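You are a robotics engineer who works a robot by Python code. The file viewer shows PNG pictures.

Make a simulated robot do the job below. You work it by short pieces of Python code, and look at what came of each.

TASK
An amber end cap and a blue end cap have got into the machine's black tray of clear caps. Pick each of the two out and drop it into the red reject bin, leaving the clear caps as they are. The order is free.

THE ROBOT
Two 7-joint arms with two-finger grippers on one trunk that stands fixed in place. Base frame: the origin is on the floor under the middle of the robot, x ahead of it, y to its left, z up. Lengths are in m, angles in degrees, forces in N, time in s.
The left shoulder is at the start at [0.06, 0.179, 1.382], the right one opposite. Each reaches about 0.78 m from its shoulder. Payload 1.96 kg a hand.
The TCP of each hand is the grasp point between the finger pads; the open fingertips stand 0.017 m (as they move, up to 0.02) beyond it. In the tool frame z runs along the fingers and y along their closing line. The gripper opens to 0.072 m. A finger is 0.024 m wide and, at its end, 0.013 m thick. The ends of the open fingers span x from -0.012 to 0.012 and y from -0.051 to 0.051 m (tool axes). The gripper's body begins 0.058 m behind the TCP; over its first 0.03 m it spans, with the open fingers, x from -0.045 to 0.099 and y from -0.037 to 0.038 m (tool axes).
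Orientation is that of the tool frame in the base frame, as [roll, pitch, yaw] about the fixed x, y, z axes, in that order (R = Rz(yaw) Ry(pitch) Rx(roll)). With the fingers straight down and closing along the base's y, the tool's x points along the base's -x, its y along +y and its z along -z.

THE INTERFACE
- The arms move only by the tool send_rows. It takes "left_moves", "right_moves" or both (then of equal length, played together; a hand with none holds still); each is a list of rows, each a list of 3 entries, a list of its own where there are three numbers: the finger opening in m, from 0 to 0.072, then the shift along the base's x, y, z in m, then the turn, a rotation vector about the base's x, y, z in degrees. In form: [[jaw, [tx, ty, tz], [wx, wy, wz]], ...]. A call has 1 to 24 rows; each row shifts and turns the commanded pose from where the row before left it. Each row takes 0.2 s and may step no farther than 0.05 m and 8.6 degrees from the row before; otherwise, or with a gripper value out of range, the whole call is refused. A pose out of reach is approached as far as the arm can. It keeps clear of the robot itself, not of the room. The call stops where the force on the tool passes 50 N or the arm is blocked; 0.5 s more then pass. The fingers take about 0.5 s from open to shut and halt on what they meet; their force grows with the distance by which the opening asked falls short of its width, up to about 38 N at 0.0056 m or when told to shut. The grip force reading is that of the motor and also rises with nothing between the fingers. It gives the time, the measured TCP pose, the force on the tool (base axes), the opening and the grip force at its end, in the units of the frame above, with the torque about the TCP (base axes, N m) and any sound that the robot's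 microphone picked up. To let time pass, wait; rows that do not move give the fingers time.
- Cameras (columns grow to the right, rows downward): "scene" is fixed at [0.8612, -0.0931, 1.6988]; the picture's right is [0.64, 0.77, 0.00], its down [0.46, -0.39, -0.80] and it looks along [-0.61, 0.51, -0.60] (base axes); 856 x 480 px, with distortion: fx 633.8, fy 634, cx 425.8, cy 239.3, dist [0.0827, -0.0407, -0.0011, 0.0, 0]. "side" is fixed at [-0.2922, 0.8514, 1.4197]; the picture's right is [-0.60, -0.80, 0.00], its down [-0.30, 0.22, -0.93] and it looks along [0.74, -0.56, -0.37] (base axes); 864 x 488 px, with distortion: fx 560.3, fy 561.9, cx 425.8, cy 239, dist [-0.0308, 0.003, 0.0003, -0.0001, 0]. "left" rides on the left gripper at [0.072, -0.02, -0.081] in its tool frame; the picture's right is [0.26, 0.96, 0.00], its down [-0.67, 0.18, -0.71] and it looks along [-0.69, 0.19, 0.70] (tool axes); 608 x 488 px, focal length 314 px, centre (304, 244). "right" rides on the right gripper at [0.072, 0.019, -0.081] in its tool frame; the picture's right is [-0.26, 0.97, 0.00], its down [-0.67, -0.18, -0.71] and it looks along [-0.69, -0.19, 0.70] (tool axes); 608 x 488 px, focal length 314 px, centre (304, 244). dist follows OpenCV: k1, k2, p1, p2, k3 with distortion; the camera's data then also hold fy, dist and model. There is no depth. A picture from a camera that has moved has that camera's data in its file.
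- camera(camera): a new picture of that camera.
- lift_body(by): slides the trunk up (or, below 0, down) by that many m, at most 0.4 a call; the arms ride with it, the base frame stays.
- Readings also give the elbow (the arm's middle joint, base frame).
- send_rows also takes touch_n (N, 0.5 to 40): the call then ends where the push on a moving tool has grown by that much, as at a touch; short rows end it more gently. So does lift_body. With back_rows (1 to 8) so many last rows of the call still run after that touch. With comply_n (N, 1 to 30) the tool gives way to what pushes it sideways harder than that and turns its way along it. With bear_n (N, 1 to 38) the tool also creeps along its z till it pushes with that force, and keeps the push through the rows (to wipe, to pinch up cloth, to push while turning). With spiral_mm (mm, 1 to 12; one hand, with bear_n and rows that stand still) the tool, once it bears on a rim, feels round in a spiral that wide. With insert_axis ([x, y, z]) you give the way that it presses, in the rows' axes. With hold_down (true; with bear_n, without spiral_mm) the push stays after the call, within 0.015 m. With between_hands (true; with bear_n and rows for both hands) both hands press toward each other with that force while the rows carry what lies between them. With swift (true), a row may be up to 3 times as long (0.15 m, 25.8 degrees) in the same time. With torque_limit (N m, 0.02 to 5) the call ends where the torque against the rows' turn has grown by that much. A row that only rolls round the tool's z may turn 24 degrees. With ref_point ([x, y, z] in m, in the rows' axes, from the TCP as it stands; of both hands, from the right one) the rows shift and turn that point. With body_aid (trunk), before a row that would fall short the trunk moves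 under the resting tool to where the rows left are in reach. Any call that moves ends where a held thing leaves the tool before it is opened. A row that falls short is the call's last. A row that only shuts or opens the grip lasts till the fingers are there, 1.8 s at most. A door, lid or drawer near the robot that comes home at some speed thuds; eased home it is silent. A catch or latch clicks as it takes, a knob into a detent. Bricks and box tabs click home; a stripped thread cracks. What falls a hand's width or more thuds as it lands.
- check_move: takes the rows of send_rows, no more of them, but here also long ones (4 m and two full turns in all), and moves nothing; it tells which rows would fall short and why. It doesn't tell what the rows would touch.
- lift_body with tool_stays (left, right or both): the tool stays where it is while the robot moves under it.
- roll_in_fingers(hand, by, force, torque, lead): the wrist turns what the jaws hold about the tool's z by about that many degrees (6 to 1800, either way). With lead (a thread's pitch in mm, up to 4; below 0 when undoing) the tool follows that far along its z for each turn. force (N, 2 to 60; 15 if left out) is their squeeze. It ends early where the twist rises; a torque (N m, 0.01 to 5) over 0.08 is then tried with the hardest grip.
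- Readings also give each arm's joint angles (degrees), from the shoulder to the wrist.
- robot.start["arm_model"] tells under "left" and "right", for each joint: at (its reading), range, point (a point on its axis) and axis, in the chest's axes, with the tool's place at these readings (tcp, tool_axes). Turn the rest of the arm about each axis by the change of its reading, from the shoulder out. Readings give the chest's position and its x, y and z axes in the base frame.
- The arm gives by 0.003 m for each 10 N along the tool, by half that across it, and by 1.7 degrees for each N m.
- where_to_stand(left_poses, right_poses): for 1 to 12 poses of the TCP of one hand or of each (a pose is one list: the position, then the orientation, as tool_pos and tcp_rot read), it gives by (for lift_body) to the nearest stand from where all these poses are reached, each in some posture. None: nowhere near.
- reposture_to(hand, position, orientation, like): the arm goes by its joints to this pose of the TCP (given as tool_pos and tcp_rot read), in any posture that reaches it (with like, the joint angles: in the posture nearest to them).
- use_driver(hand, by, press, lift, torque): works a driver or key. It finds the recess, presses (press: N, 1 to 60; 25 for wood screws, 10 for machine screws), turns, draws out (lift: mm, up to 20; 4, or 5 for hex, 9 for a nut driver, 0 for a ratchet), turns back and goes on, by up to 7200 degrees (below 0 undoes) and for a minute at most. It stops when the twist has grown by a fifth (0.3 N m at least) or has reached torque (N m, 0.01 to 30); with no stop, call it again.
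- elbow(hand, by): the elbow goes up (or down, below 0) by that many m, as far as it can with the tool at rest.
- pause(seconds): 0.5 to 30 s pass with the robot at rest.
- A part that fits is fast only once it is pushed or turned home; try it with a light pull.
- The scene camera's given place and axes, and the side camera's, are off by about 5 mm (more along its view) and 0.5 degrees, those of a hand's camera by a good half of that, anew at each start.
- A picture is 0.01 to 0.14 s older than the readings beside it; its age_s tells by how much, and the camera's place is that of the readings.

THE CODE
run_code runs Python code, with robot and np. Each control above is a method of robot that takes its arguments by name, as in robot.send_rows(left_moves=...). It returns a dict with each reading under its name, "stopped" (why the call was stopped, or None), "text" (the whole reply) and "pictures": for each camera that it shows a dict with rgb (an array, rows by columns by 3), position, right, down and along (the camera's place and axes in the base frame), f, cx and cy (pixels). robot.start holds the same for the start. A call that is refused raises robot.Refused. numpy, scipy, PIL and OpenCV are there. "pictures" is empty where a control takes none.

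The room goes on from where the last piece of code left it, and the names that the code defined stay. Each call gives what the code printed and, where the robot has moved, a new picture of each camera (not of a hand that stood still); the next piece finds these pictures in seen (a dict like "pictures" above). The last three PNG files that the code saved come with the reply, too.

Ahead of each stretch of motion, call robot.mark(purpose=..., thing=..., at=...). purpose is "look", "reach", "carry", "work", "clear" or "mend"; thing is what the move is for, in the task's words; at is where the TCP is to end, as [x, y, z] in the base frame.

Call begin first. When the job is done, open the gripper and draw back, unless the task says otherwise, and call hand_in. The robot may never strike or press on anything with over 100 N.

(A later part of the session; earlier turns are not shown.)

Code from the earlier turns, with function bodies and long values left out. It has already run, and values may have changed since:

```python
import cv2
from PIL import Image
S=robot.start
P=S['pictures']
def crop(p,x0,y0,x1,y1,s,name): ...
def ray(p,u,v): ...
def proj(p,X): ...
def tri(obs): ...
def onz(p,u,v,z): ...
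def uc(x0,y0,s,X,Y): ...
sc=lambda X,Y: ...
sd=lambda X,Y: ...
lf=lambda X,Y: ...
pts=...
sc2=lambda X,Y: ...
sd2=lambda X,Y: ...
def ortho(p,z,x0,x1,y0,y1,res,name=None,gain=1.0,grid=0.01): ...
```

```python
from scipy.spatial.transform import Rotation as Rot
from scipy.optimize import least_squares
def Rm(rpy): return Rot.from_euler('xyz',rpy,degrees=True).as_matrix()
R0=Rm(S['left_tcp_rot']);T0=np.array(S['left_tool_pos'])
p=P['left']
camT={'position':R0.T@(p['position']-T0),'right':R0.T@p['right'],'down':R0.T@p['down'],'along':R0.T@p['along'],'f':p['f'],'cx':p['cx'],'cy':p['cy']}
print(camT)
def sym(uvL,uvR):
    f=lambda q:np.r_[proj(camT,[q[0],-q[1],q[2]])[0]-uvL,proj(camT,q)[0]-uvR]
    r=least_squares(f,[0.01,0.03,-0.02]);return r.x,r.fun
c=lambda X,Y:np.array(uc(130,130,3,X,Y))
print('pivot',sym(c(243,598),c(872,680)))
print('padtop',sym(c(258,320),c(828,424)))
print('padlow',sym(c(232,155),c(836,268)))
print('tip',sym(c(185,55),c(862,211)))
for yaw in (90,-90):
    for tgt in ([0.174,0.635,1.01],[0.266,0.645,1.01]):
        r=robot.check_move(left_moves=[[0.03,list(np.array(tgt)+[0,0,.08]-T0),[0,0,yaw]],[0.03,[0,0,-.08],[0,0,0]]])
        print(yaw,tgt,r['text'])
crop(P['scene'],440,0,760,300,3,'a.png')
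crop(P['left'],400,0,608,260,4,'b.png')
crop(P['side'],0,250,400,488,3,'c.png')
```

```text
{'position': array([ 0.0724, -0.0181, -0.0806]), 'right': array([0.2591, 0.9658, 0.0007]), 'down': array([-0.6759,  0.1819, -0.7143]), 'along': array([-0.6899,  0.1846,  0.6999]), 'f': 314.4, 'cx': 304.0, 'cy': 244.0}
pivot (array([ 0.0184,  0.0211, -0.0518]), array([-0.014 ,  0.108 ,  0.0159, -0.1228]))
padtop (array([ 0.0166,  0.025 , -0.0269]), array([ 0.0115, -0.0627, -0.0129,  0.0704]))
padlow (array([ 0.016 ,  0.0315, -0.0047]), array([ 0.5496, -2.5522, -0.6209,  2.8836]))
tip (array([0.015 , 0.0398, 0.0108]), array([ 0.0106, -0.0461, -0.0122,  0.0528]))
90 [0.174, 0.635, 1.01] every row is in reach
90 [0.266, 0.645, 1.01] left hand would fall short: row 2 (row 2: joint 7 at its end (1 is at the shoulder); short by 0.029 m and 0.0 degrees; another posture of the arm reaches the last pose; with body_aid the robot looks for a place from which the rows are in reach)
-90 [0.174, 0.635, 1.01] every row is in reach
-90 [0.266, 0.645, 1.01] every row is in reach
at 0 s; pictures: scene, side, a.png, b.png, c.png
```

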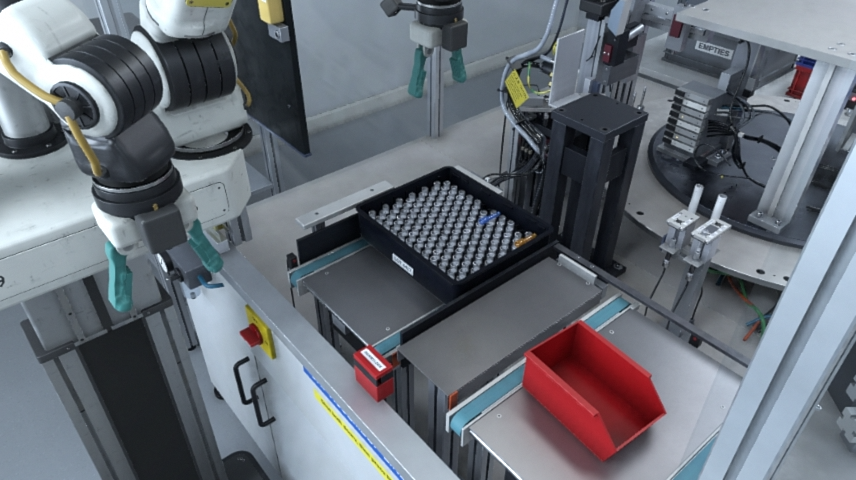

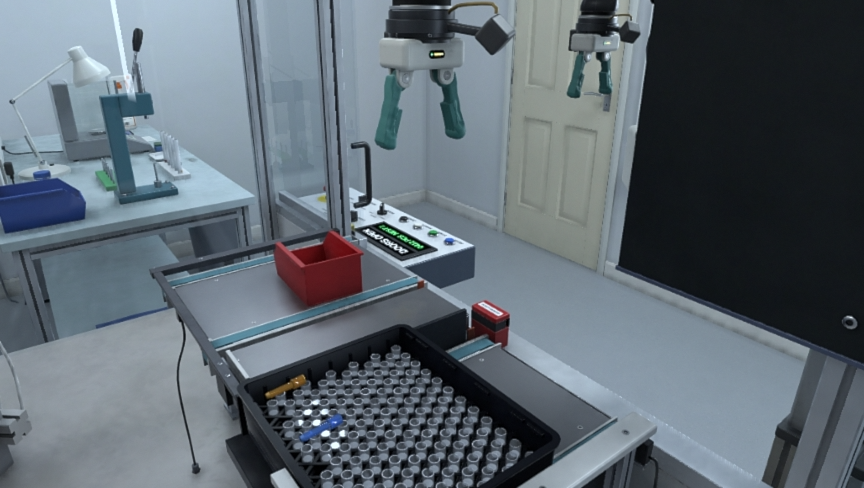

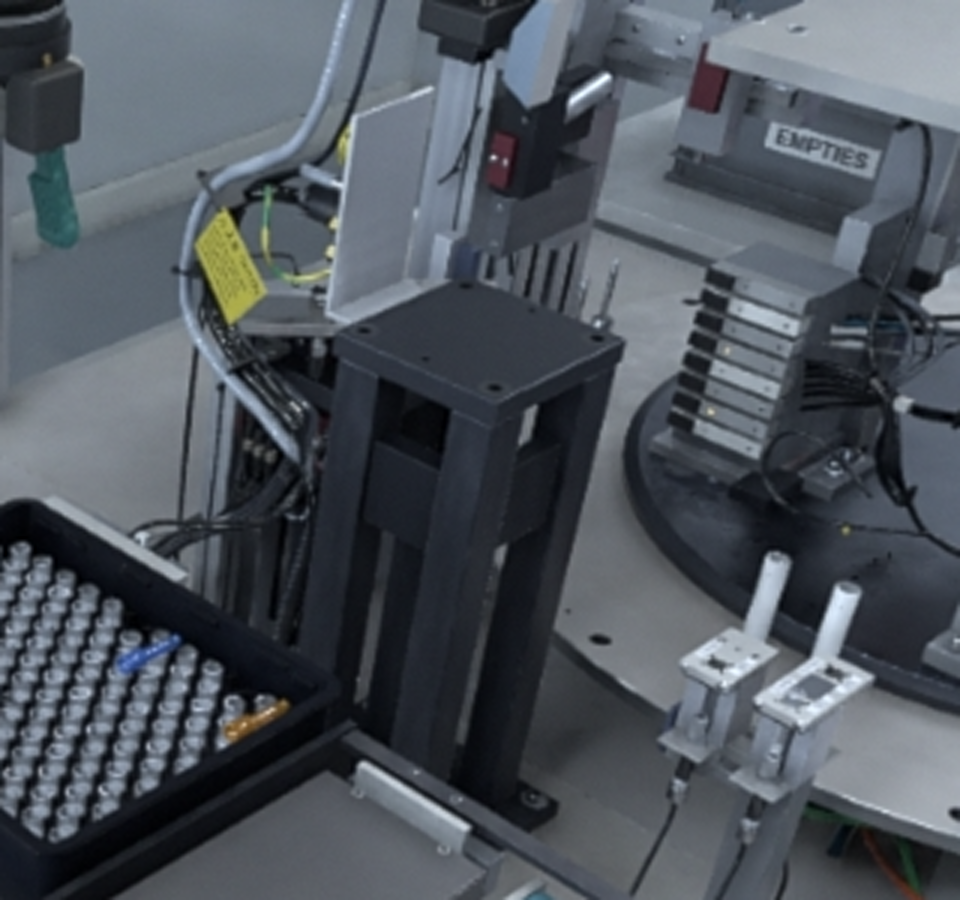

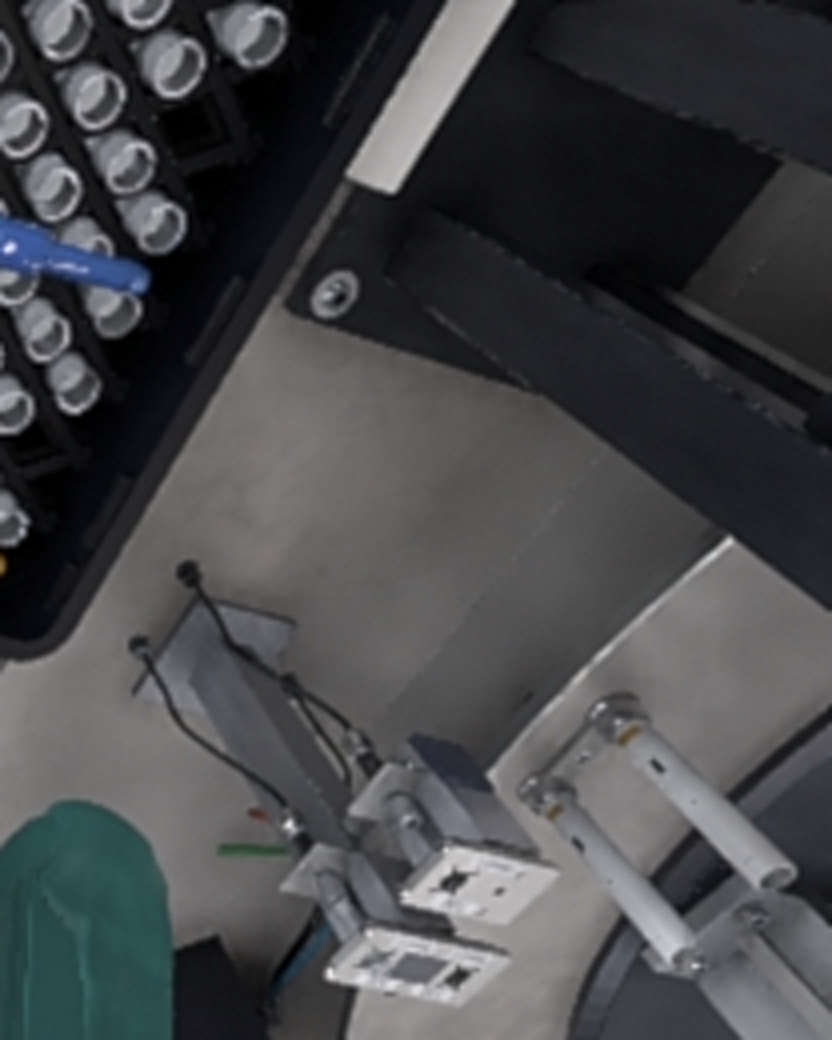

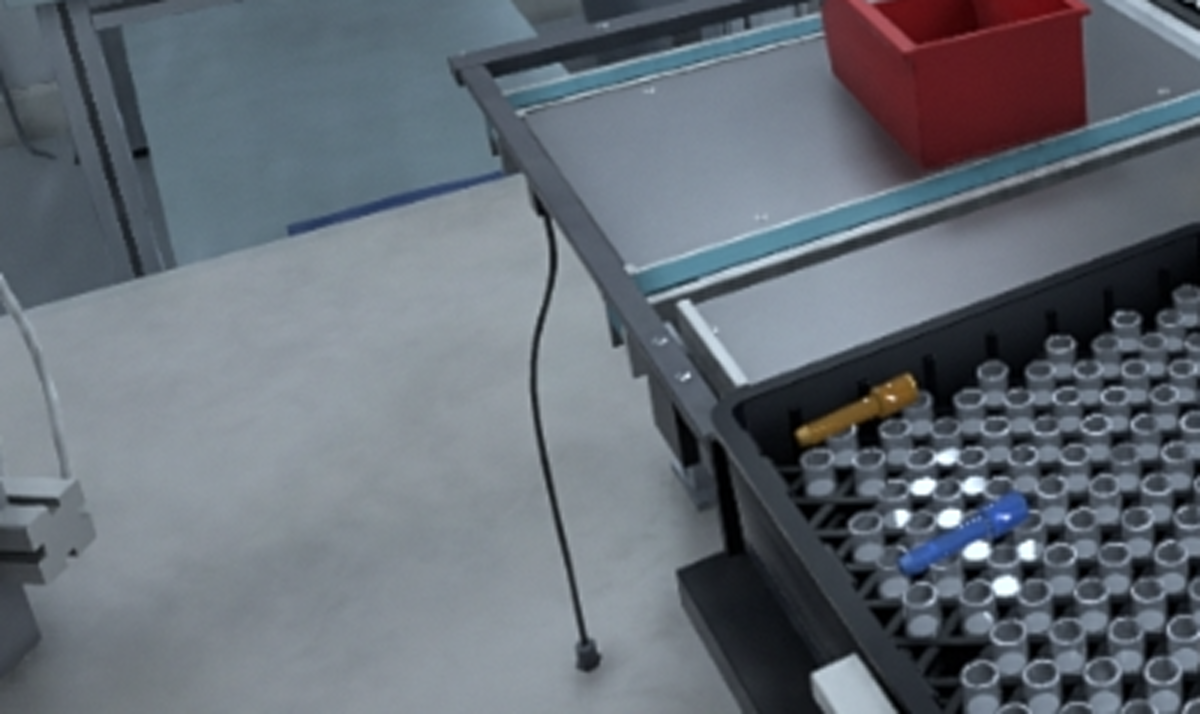

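```python
def plan(obs):
    A=[];b=[]
    for p,u,v in obs:
        o,d=ray(p,u,v);n=np.array([-d[1],d[0]]);n/=np.linalg.norm(n);A.append(n);b.append(n@o[:2])
    return np.linalg.lstsq(np.array(A),np.array(b),rcond=None)[0]
s3=lambda X,Y:(P['scene'],*uc(440,0,3,X,Y)); l3=lambda X,Y:(P['left'],*uc(400,0,4,X,Y))
xy=plan([s3(495,410),s3(450,770),l3(385,272),l3(830,612)]);print(xy)
o,d=ray(*s3(495,405));t=(xy[0]-o[0])/d[0];top=o+t*d;print(top)
for q in [(335,335),(460,280),(625,338)]: print(onz(*s3(*q),top[2]))
print('sensor',tri([s3(728,657),l3(480,883)]),tri([s3(812,690),l3(418,965)]))
for z in (1.0,1.05,1.1,1.15,1.2): print('tag',z,onz(*s3(230,265),z),onz(*s3(185,290),z))
```

```text
[0.202  0.9498]
[0.202  0.9317 1.0832]
[0.0609 0.931  1.0832]
[0.0601 1.073  1.0832]
[0.1988 1.0824 1.0832]
sensor (array([0.3756, 0.9953, 0.9373]), [2.2, 2.2]) (array([0.4312, 1.0065, 0.9358]), [1.7, 1.7])
tag 1.0 [-0.1987  1.1042  1.    ] [-0.1881  1.0378  1.    ]
tag 1.05 [-0.1229  1.0185  1.05  ] [-0.113   0.9569  1.05  ]
tag 1.1 [-0.047   0.9329  1.1   ] [-0.038  0.876  1.1  ]
tag 1.15 [0.0288 0.8472 1.15  ] [0.0371 0.795  1.15  ]
tag 1.2 [0.1046 0.7615 1.2   ] [0.1122 0.7141 1.2   ]
at 0 s; pictures: none, as the robot has not moved
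```

```python
cmd={'p':T0.copy(),'R':Rot.from_matrix(R0),'j':0.072}
def ease(n,a=0.25):
    t=(np.arange(n)+.5)/n;v=np.minimum(1,np.minimum(t,1-t)/a);v=np.sin(v*np.pi/2);return np.r_[0,np.cumsum(v)/v.sum()]
def rows_to(p1,R1=None,j1=None,n=10,ctrl=(),a=0.25,jspan=(0,1)):
    from math import comb
    R1=cmd['R'] if R1 is None else R1; j1=cmd['j'] if j1 is None else j1
    C=[cmd['p']]+[np.array(c,float) for c in ctrl]+[np.array(p1,float)];m=len(C)-1
    tt=np.linspace(0,1,400);B=sum(comb(m,i)*((tt**i*(1-tt)**(m-i))[:,None])*C[i] for i in range(m+1))
    L=np.r_[0,np.cumsum(np.linalg.norm(np.diff(B,axis=0),axis=1))]+tt*1e-9
    s=ease(n,a);Q=np.stack([np.interp(s*L[-1],L,B[:,k]) for k in range(3)],1)
    rv=(R1*cmd['R'].inv()).as_rotvec(degrees=True)
    js=cmd['j']+(j1-cmd['j'])*np.clip((s-jspan[0])/(jspan[1]-jspan[0]),0,1)
    rows=[[float(js[i+1]),[float(x) for x in Q[i+1]-Q[i]],[float(x) for x in rv*(s[i+1]-s[i])]] for i in range(n)]
    return rows,{'p':np.array(p1,float),'R':R1,'j':j1},Q
log=[]
def go(*a,send={},**k):
    rows,new,Q=rows_to(*a,**k)
    r=robot.send_rows(left_moves=rows,**send);cmd.update(new);log.append(r);show(r);return r
def show(r):
    print({k:r[k] for k in r if k.startswith('left') or k in('stopped','clock','chest position')}); 
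    print([l for l in r['text'].split('\n') if not l.startswith(('left','right','chest','trunk','clock'))])
def Rdown(yaw): return Rot.from_euler('z',yaw,degrees=True)*Rot.from_euler('xyz',[180,0,180],degrees=True)
tgt=[0.174,0.630,1.06]
robot.mark(purpose='reach',thing='blue end cap',at=[0.174,0.630,1.009])
r=go(tgt,Rdown(-88.5),0.028,n=15,ctrl=[[0.174,0.62,1.2]])
```

```text
{'stopped': None, 'clock': 4.0, 'left_tool_pos': [0.174, 0.63, 1.0615], 'left_tcp_rot': [179.9, -0.1, 91.3], 'left_force': [-0.3, 0.1, -0.3], 'left_wrist_torque': [0.02, 0.02, -0.02], 'left_width': 0.028, 'left_finger_force': 0.1, 'left_joint angles': [53.5, 66.3, -31.1, 83.8, -135.5, -42.6, -11.7], 'left_elbow': [0.1986, 0.3968, 1.4656], "left joints allow a turn about the tool's z of": [170.0, -190.0], 'chest position': [0.0014, 0.0021, 1.3828]}
[]
at 4 s; pictures: scene, left, side
```

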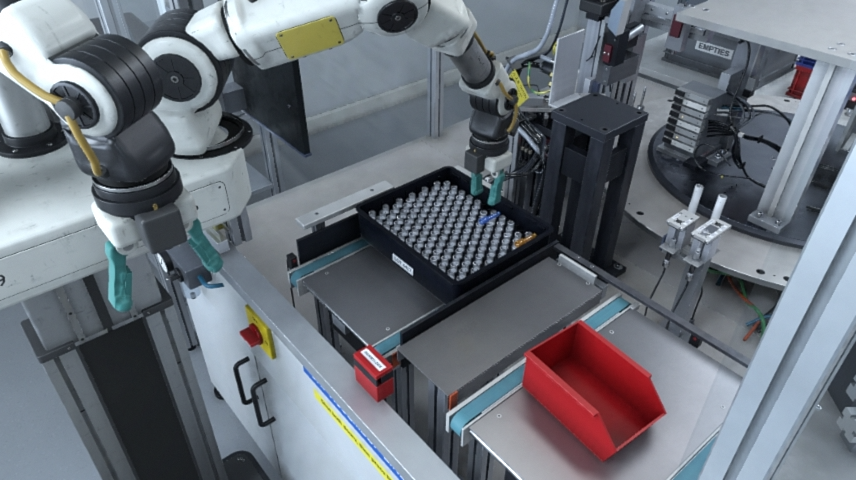

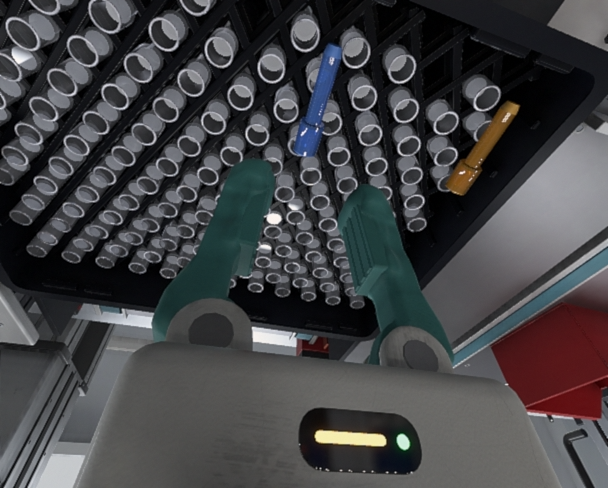

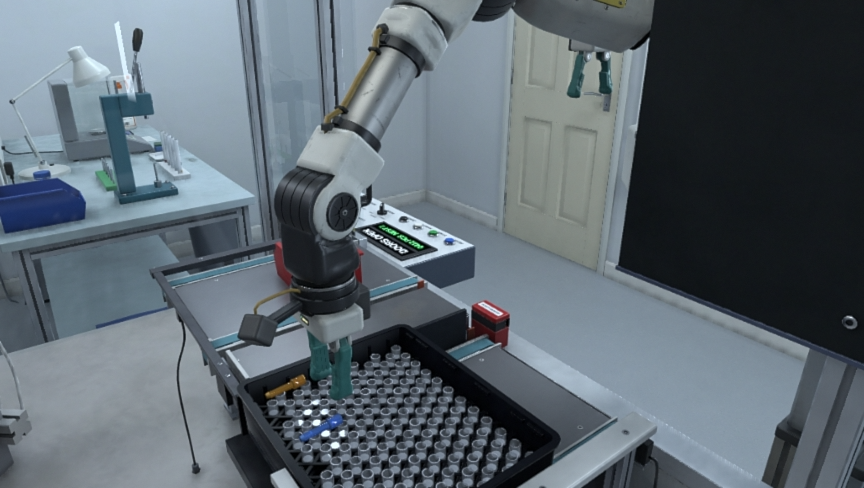

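```python
P1=dict(seen);r1=r
crop(P1['left'],200,20,420,300,4,'a.png')
crop(P1['side'],280,310,380,450,8,'b.png')
crop(P1['scene'],450,140,550,255,9,'c.png')
p=P1['left'];R1=Rm(r['left_tcp_rot']);T1=np.array(r['left_tool_pos'])
print(R1.T@(p['position']-T1),R1.T@p['right'],R1.T@p['down'],R1.T@p['along'])
```

```text
[ 0.0709 -0.0208 -0.0803] [0.2621 0.965  0.0018] [-0.673   0.1841 -0.7164] [-0.6917  0.1865  0.6977]
at 4 s; pictures: a.png, b.png, c.png
```

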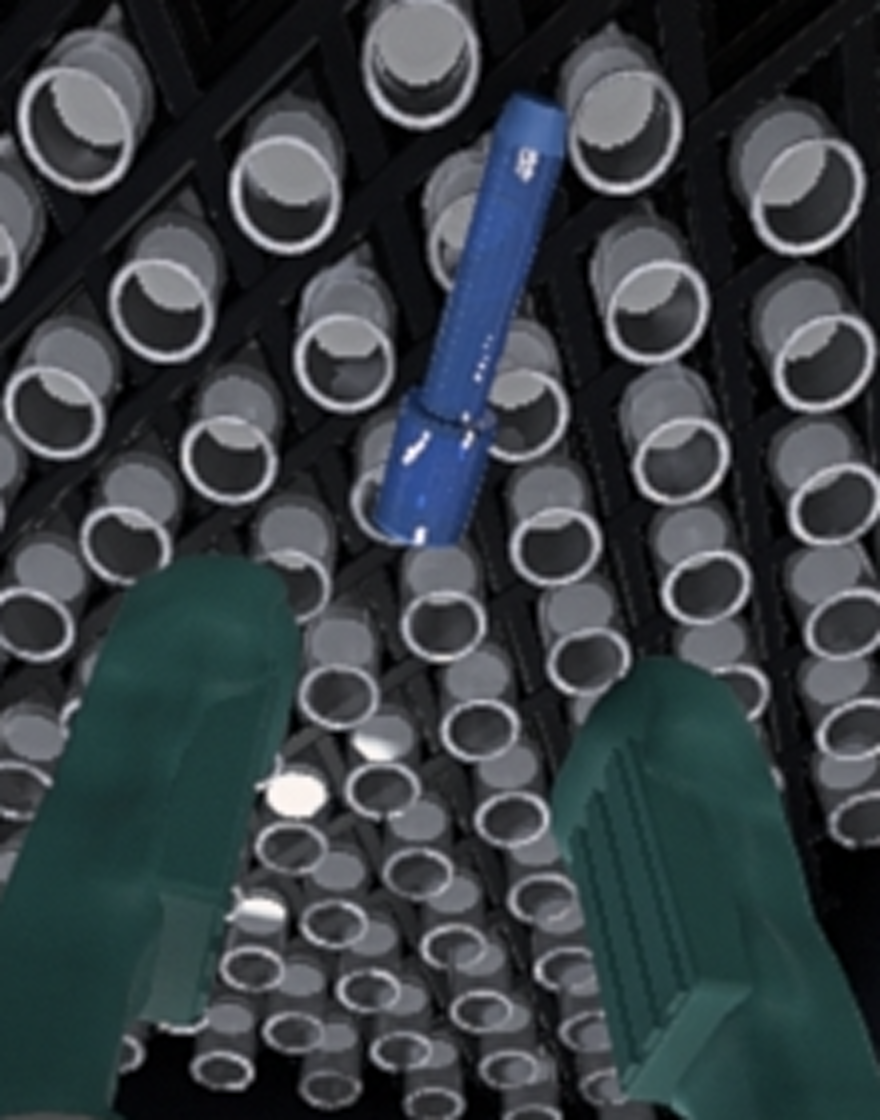

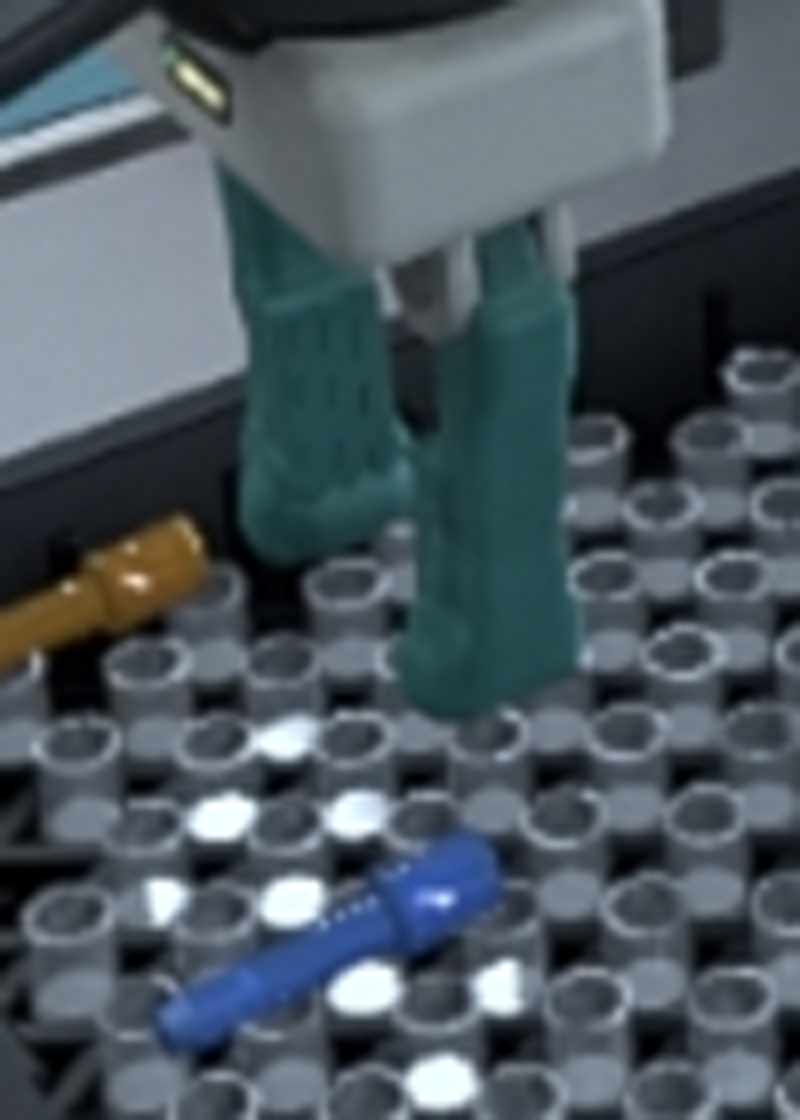

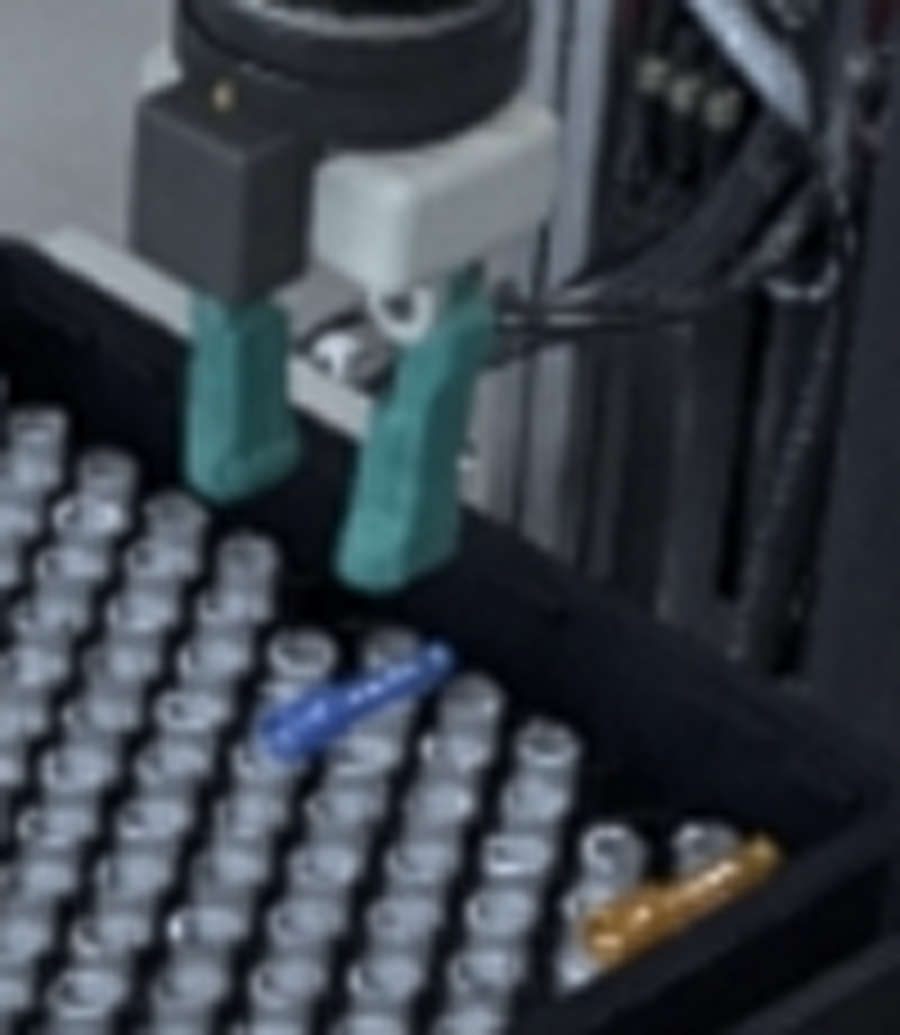

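```python
from scipy.ndimage import maximum_filter
def rings(p,z,box=(0.08,0.275,0.48,0.685),res=0.0002,rad=0.0056,thr=0.35,name=None):
    im=ortho(p,z,*box,res,grid=0);g=im.astype(np.float32).min(2)
    g=cv2.GaussianBlur(g,(0,0),1.5)-cv2.GaussianBlur(g,(0,0),7)
    n=int(0.0075/res);yy,xx=np.mgrid[-n:n+1,-n:n+1]*res;rr=np.hypot(xx,yy)
    t=np.exp(-((rr-rad)/0.0007)**2).astype(np.float32);t=t-cv2.GaussianBlur(t,(0,0),7)
    m=cv2.matchTemplate(g,t,cv2.TM_CCOEFF_NORMED)
    pk=np.argwhere((m==maximum_filter(m,61))&(m>thr));out=[]
    for i,j in pk:
        X=[box[0]+(i+n)*res,box[2]+(j+n)*res,z];out.append([*X[:2],*proj(p,X)[0],m[i,j]])
        cv2.circle(im,(int(j+n),int(i+n)),int(rad/res),(255,0,0),1)
    if name:Image.fromarray(im).save(name)
    return np.array(out)
rg={'l0':rings(P['left'],0.987,name='a.png'),'l1':rings(P1['left'],0.987,name='b.png',thr=0.45),'sd':rings(P['side'],0.987,name='c.png')}
for k,v in rg.items(): print(k,len(v));print(v[(v[:,1]>0.64)&(v[:,0]>0.15)])
```

```text
l0 99
[[  0.1606   0.6684 440.1105  56.8242   0.6663]
 [  0.1842   0.6684 429.0064  78.3865   0.5453]
 [  0.1956   0.6516 411.5062  84.3126   0.633 ]
 [  0.2068   0.6684 419.2429  97.3455   0.5577]
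 [  0.218    0.6516 402.6279 102.6528   0.6871]
 [  0.241    0.6516 394.2083 120.0456   0.6526]
 [  0.2528   0.6678 401.1965 131.4877   0.5894]]
l1 74
[[  0.1504   0.652  270.9979  68.6854   0.8197]
 [  0.1612   0.6686 304.6059  35.0689   0.7838]
 [  0.1844   0.6686 355.7644  52.8547   0.685 ]
 [  0.1956   0.6522 363.8359  97.7181   0.8277]
 [  0.2066   0.6686 401.517   68.7611   0.8013]
 [  0.2178   0.6524 405.5575 110.5338   0.8506]
 [  0.2404   0.6524 445.4333 123.2316   0.8899]
 [  0.252    0.6686 486.5329  98.3177   0.8814]
 [  0.263    0.6546 485.9476 131.3487   0.5231]]
sd 80
[[  0.1514   0.6544 325.3966 447.2528   0.4057]
 [  0.163    0.6714 306.2009 447.7728   0.6432]
 [  0.1868   0.6712 296.8849 435.3137   0.5684]
 [  0.21     0.6712 288.1474 423.8959   0.6645]
 [  0.2212   0.6546 297.3874 412.9539   0.378 ]
 [  0.2446   0.6544 289.1753 402.535    0.6042]
 [  0.2566   0.671  272.1199 402.6446   0.6014]
 [  0.2674   0.6566 279.7487 393.6135   0.3553]]
at 4 s; pictures: a.png, b.png, c.png
```

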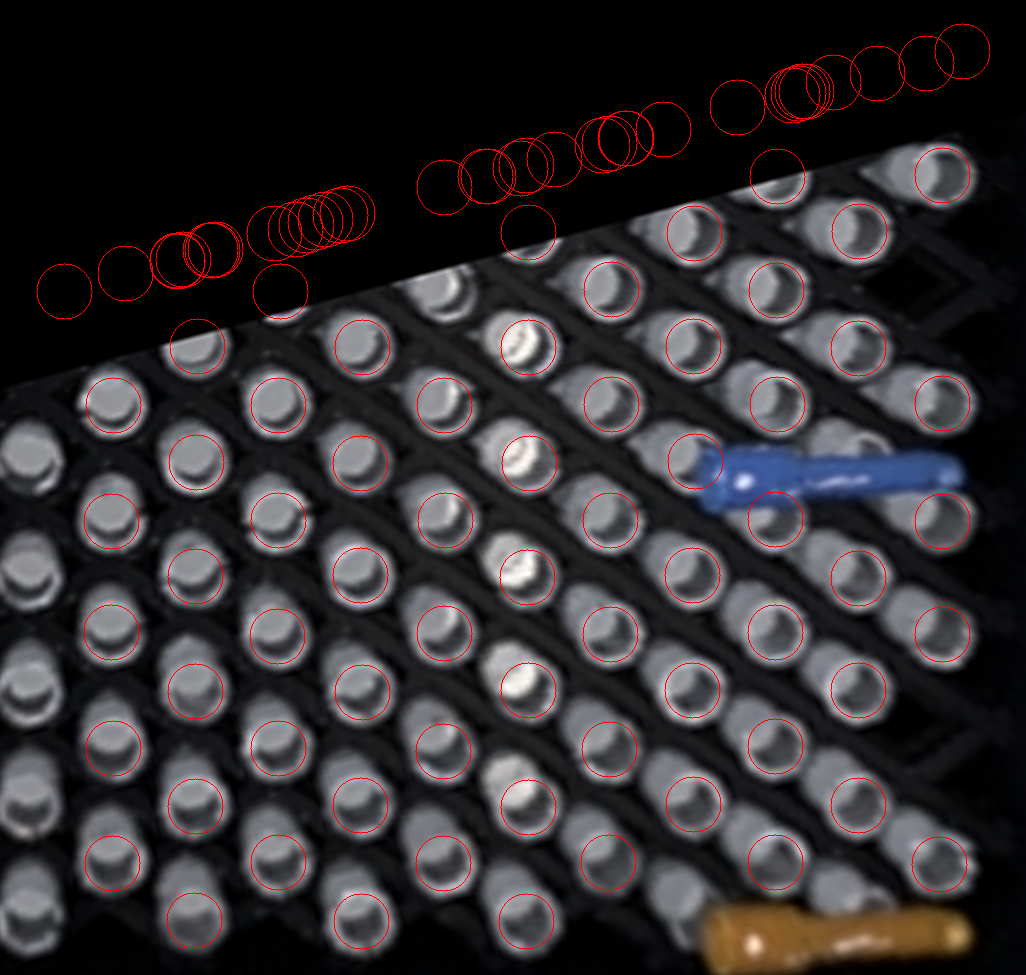

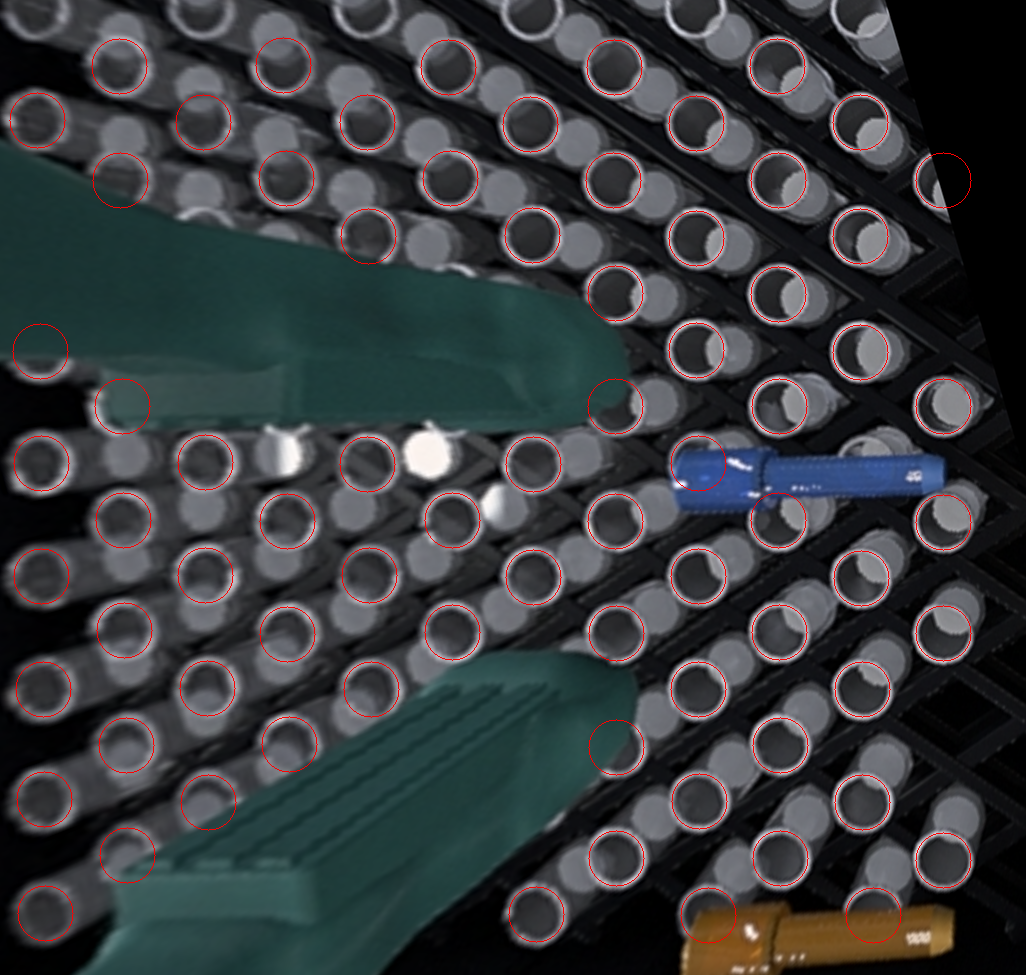

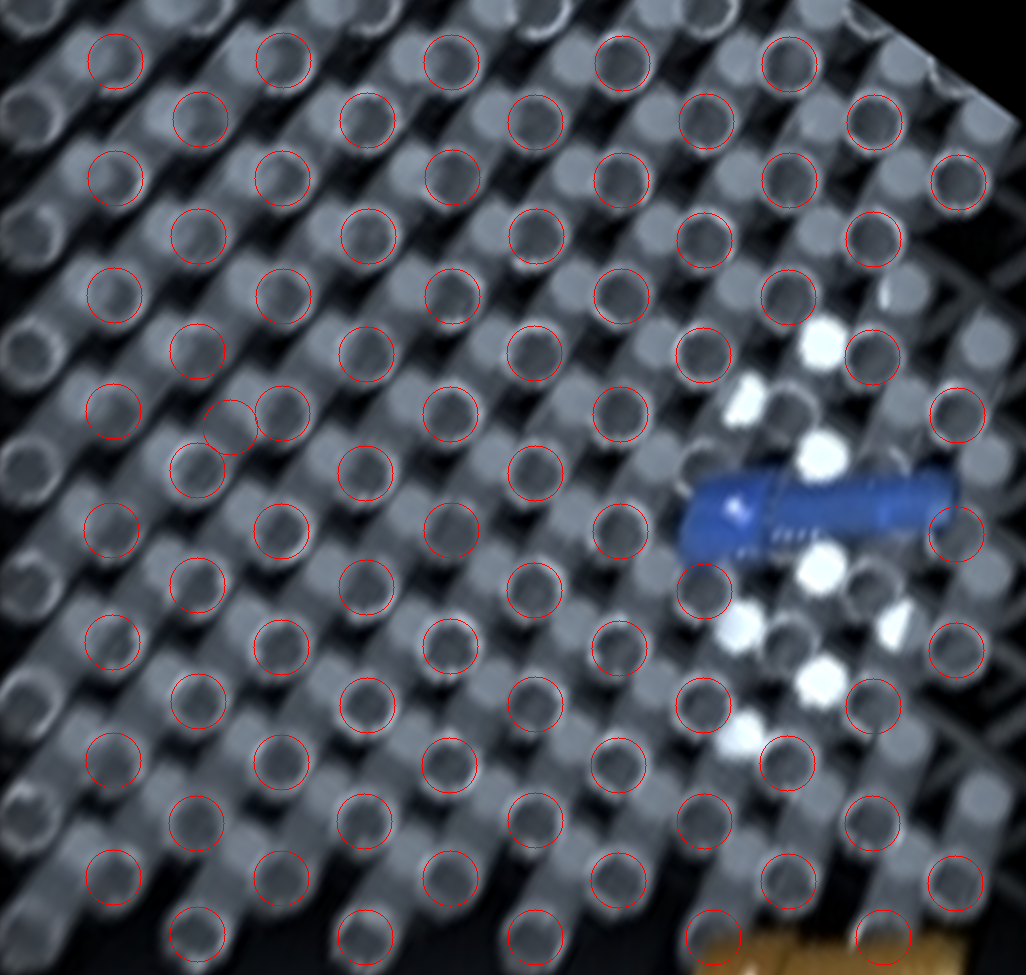

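```python
def idx(v,x0,y0,px,py,thr):
    out=[]
    for x,y,u,w,m in v:
        j=round((y-y0)/py);i=round((x-x0)/px)
        if (i+j)%2 or m<thr or w<12: continue
        if np.hypot(x-x0-i*px,y-y0-j*py)>0.003: continue
        if i==9 and j>=-3: continue
        out.append([i,j,u,w])
    return np.array(out)
ob={'l0':idx(rg['l0'],.1608,.6684,.0115,.01658,.45),'l1':idx(rg['l1'],.1612,.6686,.01133,.0164,.65),'sd':idx(rg['sd'],.163,.6713,.01168,.01688,.45)}
pics={'l0':P['left'],'l1':P1['left'],'sd':P['side']}
def adj(p,e,w=np.zeros(6)):
    M=np.stack([p['right'],p['down'],p['along']],1)
    M2=Rot.from_rotvec(w[3:]).as_matrix()@M@Rot.from_rotvec(e[3:]).as_matrix()
    q=dict(p);q.update(position=p['position']+M@e[:3]+w[:3],right=M2[:,0],down=M2[:,1],along=M2[:,2]);return q
def gridpt(g,i,j):
    c,s=np.cos(g[3]),np.sin(g[3]);a=i*g[4];b=j*g[5]
    return np.stack([g[0]+c*a-s*b,g[1]+s*a+c*b,g[2]+0*a],-1)
camN={'position':np.array([.072,-.0195,-.081]),'right':np.array([.2606,.9654,0.]),'down':np.array([-.6745,.1821,-.7154]),'along':np.array([-.6907,.1864,.6987]),'f':314.4,'cx':304.,'cy':244.}
c1=lambda X,Y:np.array(uc(200,20,4,X,Y))
symobs=[(c(243,598),c(872,680)),(c(258,320),c(828,424)),(c1(222,898),c1(703,982))]
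def cams(x): return {'l0':adj(pics['l0'],x[6:12],x[18:24]),'l1':adj(pics['l1'],x[6:12],x[24:30]),'sd':adj(pics['sd'],x[12:18])}
d2r=np.pi/180
def res(x):
    C=cams(x);o=[]
    for k in ob: o.append(((proj(C[k],gridpt(x[:6],ob[k][:,0],ob[k][:,1]))-ob[k][:,2:])/0.3).ravel())
    o+=[x[6:9]/.002,x[9:12]/(.25*d2r),x[12:15]/.004,x[15:18]/(.4*d2r),x[18:21]/.0008,x[21:24]/(.1*d2r),x[24:27]/.0008,x[27:30]/(.1*d2r)]
    return np.concatenate(o)
x0=np.r_[.161,.6685,.987,0,.0115,.0166,np.zeros(24)]
sol=least_squares(res,x0,x_scale=1e-3,loss='soft_l1');x=sol.x
cov=np.linalg.inv(sol.jac.T@sol.jac)
print({k:len(v) for k,v in ob.items()},np.std(sol.fun));print(x.reshape(-1,6)*1000);print(np.sqrt(np.diag(cov)).reshape(-1,6)*1000)
C=cams(x)
for cam in (camN,adj(camN,x[6:12])):
    camT=cam
    for a,b in symobs+[(c(185,55),c(862,211)),(c1(222,555),c1(662,657))]: print(sym(a,b))
crop(P1['left'],420,40,608,240,5,'a.png')
im=ortho(C['l1'],1.004,0.22,0.31,0.58,0.72,0.00013,'b.png',gain=0.5)
```

```text
{'l0': 54, 'l1': 60, 'sd': 74} 0.6558155865134067
[[160.4524 670.3082 985.7986  -2.9135  11.5877  16.785 ]
 [ -1.5747  -0.5525  -3.4904  -3.0414   2.8637   5.711 ]
 [  0.2575   3.3852   3.1355   0.7181   1.3409  -2.0805]
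 [  0.0361  -0.1978   0.0753  -0.343   -0.7338  -0.0118]
 [ -0.0724   0.2423   0.058    0.5103  -1.3559  -0.1025]]
[[1.1036 1.1582 2.8142 4.134  0.0516 0.0733]
 [1.1173 1.8527 2.2424 1.8558 3.2395 3.3872]
 [2.4493 2.5659 3.1822 1.2651 3.7881 2.043 ]
 [0.7865 0.8244 0.7587 1.6728 1.8321 1.3226]
 [0.7902 0.839  0.7657 1.6903 2.0766 1.3192]]
(array([ 0.0143,  0.0226, -0.0503]), array([-0.0176,  0.1366,  0.0201, -0.1555]))
(array([ 0.0124,  0.0266, -0.0239]), array([ 0.0156, -0.0849, -0.0175,  0.0955]))
(array([ 0.0135,  0.0166, -0.0249]), array([ 0.0896, -0.4884, -0.0965,  0.5261]))
(array([0.0108, 0.0423, 0.0161]), array([ 0.0278, -0.1201, -0.032 ,  0.1379]))
(array([0.011 , 0.021 , 0.0186]), array([ 0.0288, -0.123 , -0.0308,  0.1316]))
(array([ 0.0102,  0.0251, -0.0492]), array([-0.1039,  0.8551,  0.1186, -0.9761]))
(array([ 0.0087,  0.0293, -0.0204]), array([-0.0844,  0.4771,  0.0951, -0.5377]))
(array([ 0.0098,  0.0183, -0.0215]), array([ 0.0218, -0.1232, -0.0235,  0.1329]))
(array([0.0079, 0.0459, 0.022 ]), array([-0.0997,  0.4413,  0.1149, -0.5083]))
(array([0.008 , 0.0228, 0.0249]), array([-0.0367,  0.1606,  0.0394, -0.1721]))
at 4 s; pictures: a.png, b.png
```

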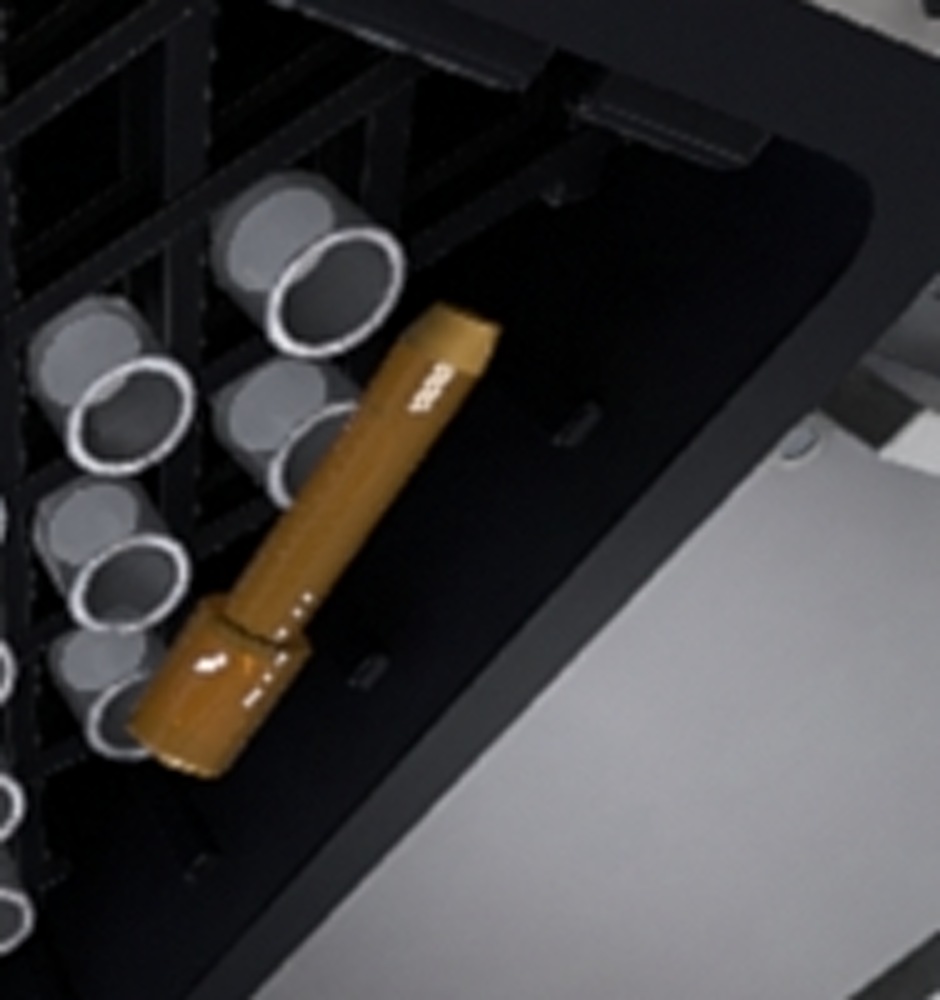

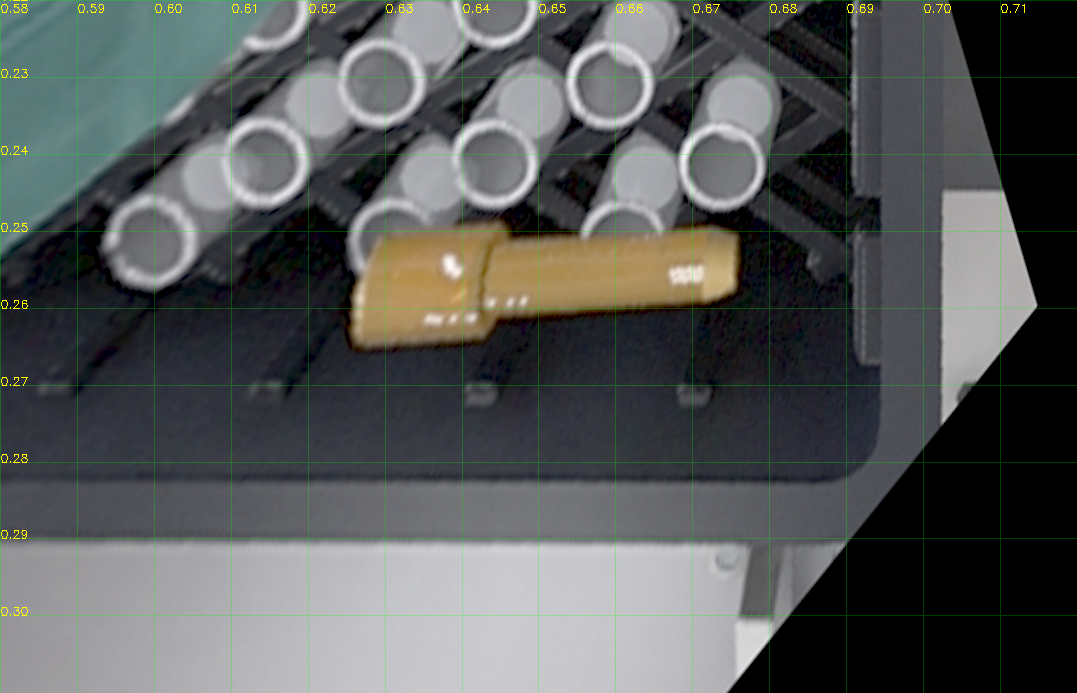

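```python
MN=np.stack([camN['right'],camN['down'],camN['along']],1)
def toolpose(p):
    M=np.stack([p['right'],p['down'],p['along']],1);R=M@np.linalg.inv(MN);return R,p['position']-R@camN['position']
def blob(p,box,f):
    x0,y0,x1,y1=box;a=p['rgb'][y0:y1,x0:x1].astype(float);w=np.clip(f(a),0,None);yy,xx=np.mgrid[y0:y1,x0:x1];return np.array([(w*xx).sum(),(w*yy).sum()])/w.sum()
led=blob(P1['left'],(392,430,415,455),lambda a:a[...,1]-120);bar=blob(P1['left'],(310,425,390,450),lambda a:a[...,1]-120)
print(led,bar)
s0=lambda X,Y:np.array(uc(360,30,8,X,Y)); s1=lambda X,Y:np.array(uc(280,310,8,X,Y))
def res2(x):
    o=[res(x[:30])];cam=adj(camN,x[6:12]);sdc=adj(pics['sd'],x[12:18])
    TP=[toolpose(adj(pics['l0'],np.zeros(6),x[18:24])),toolpose(adj(pics['l1'],np.zeros(6),x[24:30]))]
    W=lambda k,q:TP[k][0]@q+TP[k][1]
    m=np.array([1,-1,1]);q=x[30:].reshape(-1,3)
    o+=[(proj(cam,q[0])[0]-led)/1,(proj(sdc,W(0,q[0]))[0]-s0(575,195))/.5,(proj(sdc,W(1,q[0]))[0]-s1(174,56))/.5]
    o+=[(proj(cam,q[1])[0]-bar)/1,(proj(sdc,W(0,q[1]))[0]-s0(630,193))/.5,(proj(sdc,W(1,q[1]))[0]-s1(200,86))/.5]
    for qq,(a,b) in zip(q[2:],symobs+[(c(185,55),c(862,211)),(c1(222,555),c1(662,657))]):
        o+=[(proj(cam,qq*m)[0]-a)/.7,(proj(cam,qq)[0]-b)/.7]
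    o+=[(proj(sdc,W(0,q[2]))[0]-s0(368,390))/.5,(proj(sdc,W(0,q[2]*m))[0]-s0(700,365))/.5]
    o+=[[(q[3,0]-.012)/.002,(q[5,1]-q[6,1]-.022)/.001,(q[6,2]-.0185)/.0015]]
    return np.concatenate(o)
x0b=np.r_[x,[.025,.01,-.07],[.025,0,-.07],[.014,.0226,-.05],[.012,.027,-.024],[.012,.017,-.025],[.011,.042,.016],[.011,.021,.0186]]
sol=least_squares(res2,x0b,x_scale=1e-3,loss='soft_l1');x2=sol.x
cov=np.linalg.inv(sol.jac.T@sol.jac)
print(x2.reshape(-1,3)*1000);print(np.sqrt(np.diag(cov))[:12]*1000);print(sol.fun[-39:])
C=cams(x2)
print(toolpose(adj(pics['l1'],np.zeros(6),x2[24:30]))[1],toolpose(pics['l1'])[1],toolpose(pics['l0'])[1])
a1=lambda X,Y:uc(420,40,5,X,Y)
L0=lambda X,Y:(C['l0'],*uc(340,30,7,X,Y));SD=lambda X,Y:(C['sd'],*uc(240,350,8,X,Y))
for k,o in {'blue head':[L0(445,218),SD(765,567),(C['l1'],*c1(434,474))],'blue tip':[L0(678,280),SD(488,706),(C['l1'],*c1(537,102))],
 'amber head':[L0(222,742),SD(468,252),(C['l1'],*a1(220,690))],'amber tip':[L0(426,782),SD(212,366),(C['l1'],*a1(468,318))]}.items(): print(k,*tri(o))
```

```text
[402.7332 441.4573] [349.8066 437.9713]
[[160.239  669.9534 989.5354]
 [ -0.1017  11.5689  16.7573]
 [ -1.6695   2.1388  -5.7626]
 [ -2.576    4.6651   3.1352]
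 [  1.7743   0.0582   3.0972]
 [  0.5959  -1.2246  -2.9996]
 [  0.3617   0.0512   0.0338]
 [ -0.8701  -0.383   -0.3875]
 [ -0.4069   0.0548   0.0052]
 [  0.2917  -2.3699  -0.2579]
 [ 25.6755   6.6213 -75.0799]
 [ 25.6128  -1.7511 -75.038 ]
 [ 10.3804  24.9643 -52.9104]
 [  9.0599  29.0799 -24.4201]
 [ 10.003   18.166  -25.3949]
 [  8.2807  45.4736  17.6415]
 [  8.3985  22.6232  20.4085]]
[0.9302 0.9927 2.5484 2.967  0.0495 0.0694 0.4129 1.7414 1.9495 1.5655
 2.8586 2.0898]
[-0.2862  0.0039 -0.3381  0.2259 -1.5906 -0.4707 -0.1371 -0.1287 -0.003
  0.128  -0.3402 -1.1882 -0.4247  0.9405 -0.1058 -1.0112  0.0618  0.3243
  0.2189 -0.3868  0.0664 -0.3965 -0.0716  0.4337  0.1996  0.218   0.1566
 -0.178   0.154   0.0677  0.3884  0.1333  0.9113  0.1375  0.0467  0.0971
 -1.47    0.8504  1.2723]
[0.1725 0.6289 1.0609] [0.1728 0.6288 1.0609] [0.1701 0.5104 1.3079]
blue head [0.1736 0.6283 0.9961] [0.4, 0.7, 0.6]
blue tip [0.1721 0.6708 0.9948] [0.3, 0.4, 0.5]
amber head [0.2662 0.6303 0.9958] [0.3, 0.6, 0.4]
amber tip [0.2638 0.6726 0.9948] [0.3, 0.2, 0.2]
at 4 s; pictures: none, as the robot has not moved
```

```python
r=go([0.175,0.631,1.024],None,0.022,n=5)
```

```text
{'stopped': None, 'clock': 5.4, 'left_tool_pos': [0.1743, 0.6292, 1.024], 'left_tcp_rot': [-179.9, 0.3, 91.3], 'left_force': [0.5, -0.1, -0.4], 'left_wrist_torque': [-0.01, 0.03, -0.02], 'left_width': 0.0226, 'left_finger_force': 0.1, 'left_joint angles': [54.8, 72.2, -29.7, 79.7, -133.7, -40.8, -11.9], 'left_elbow': [0.1995, 0.4057, 1.4378], "left joints allow a turn about the tool's z of": [170.0, -190.0], 'chest position': [0.0014, 0.0022, 1.3828]}
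[]
at 5 s; pictures: scene, left, side
```

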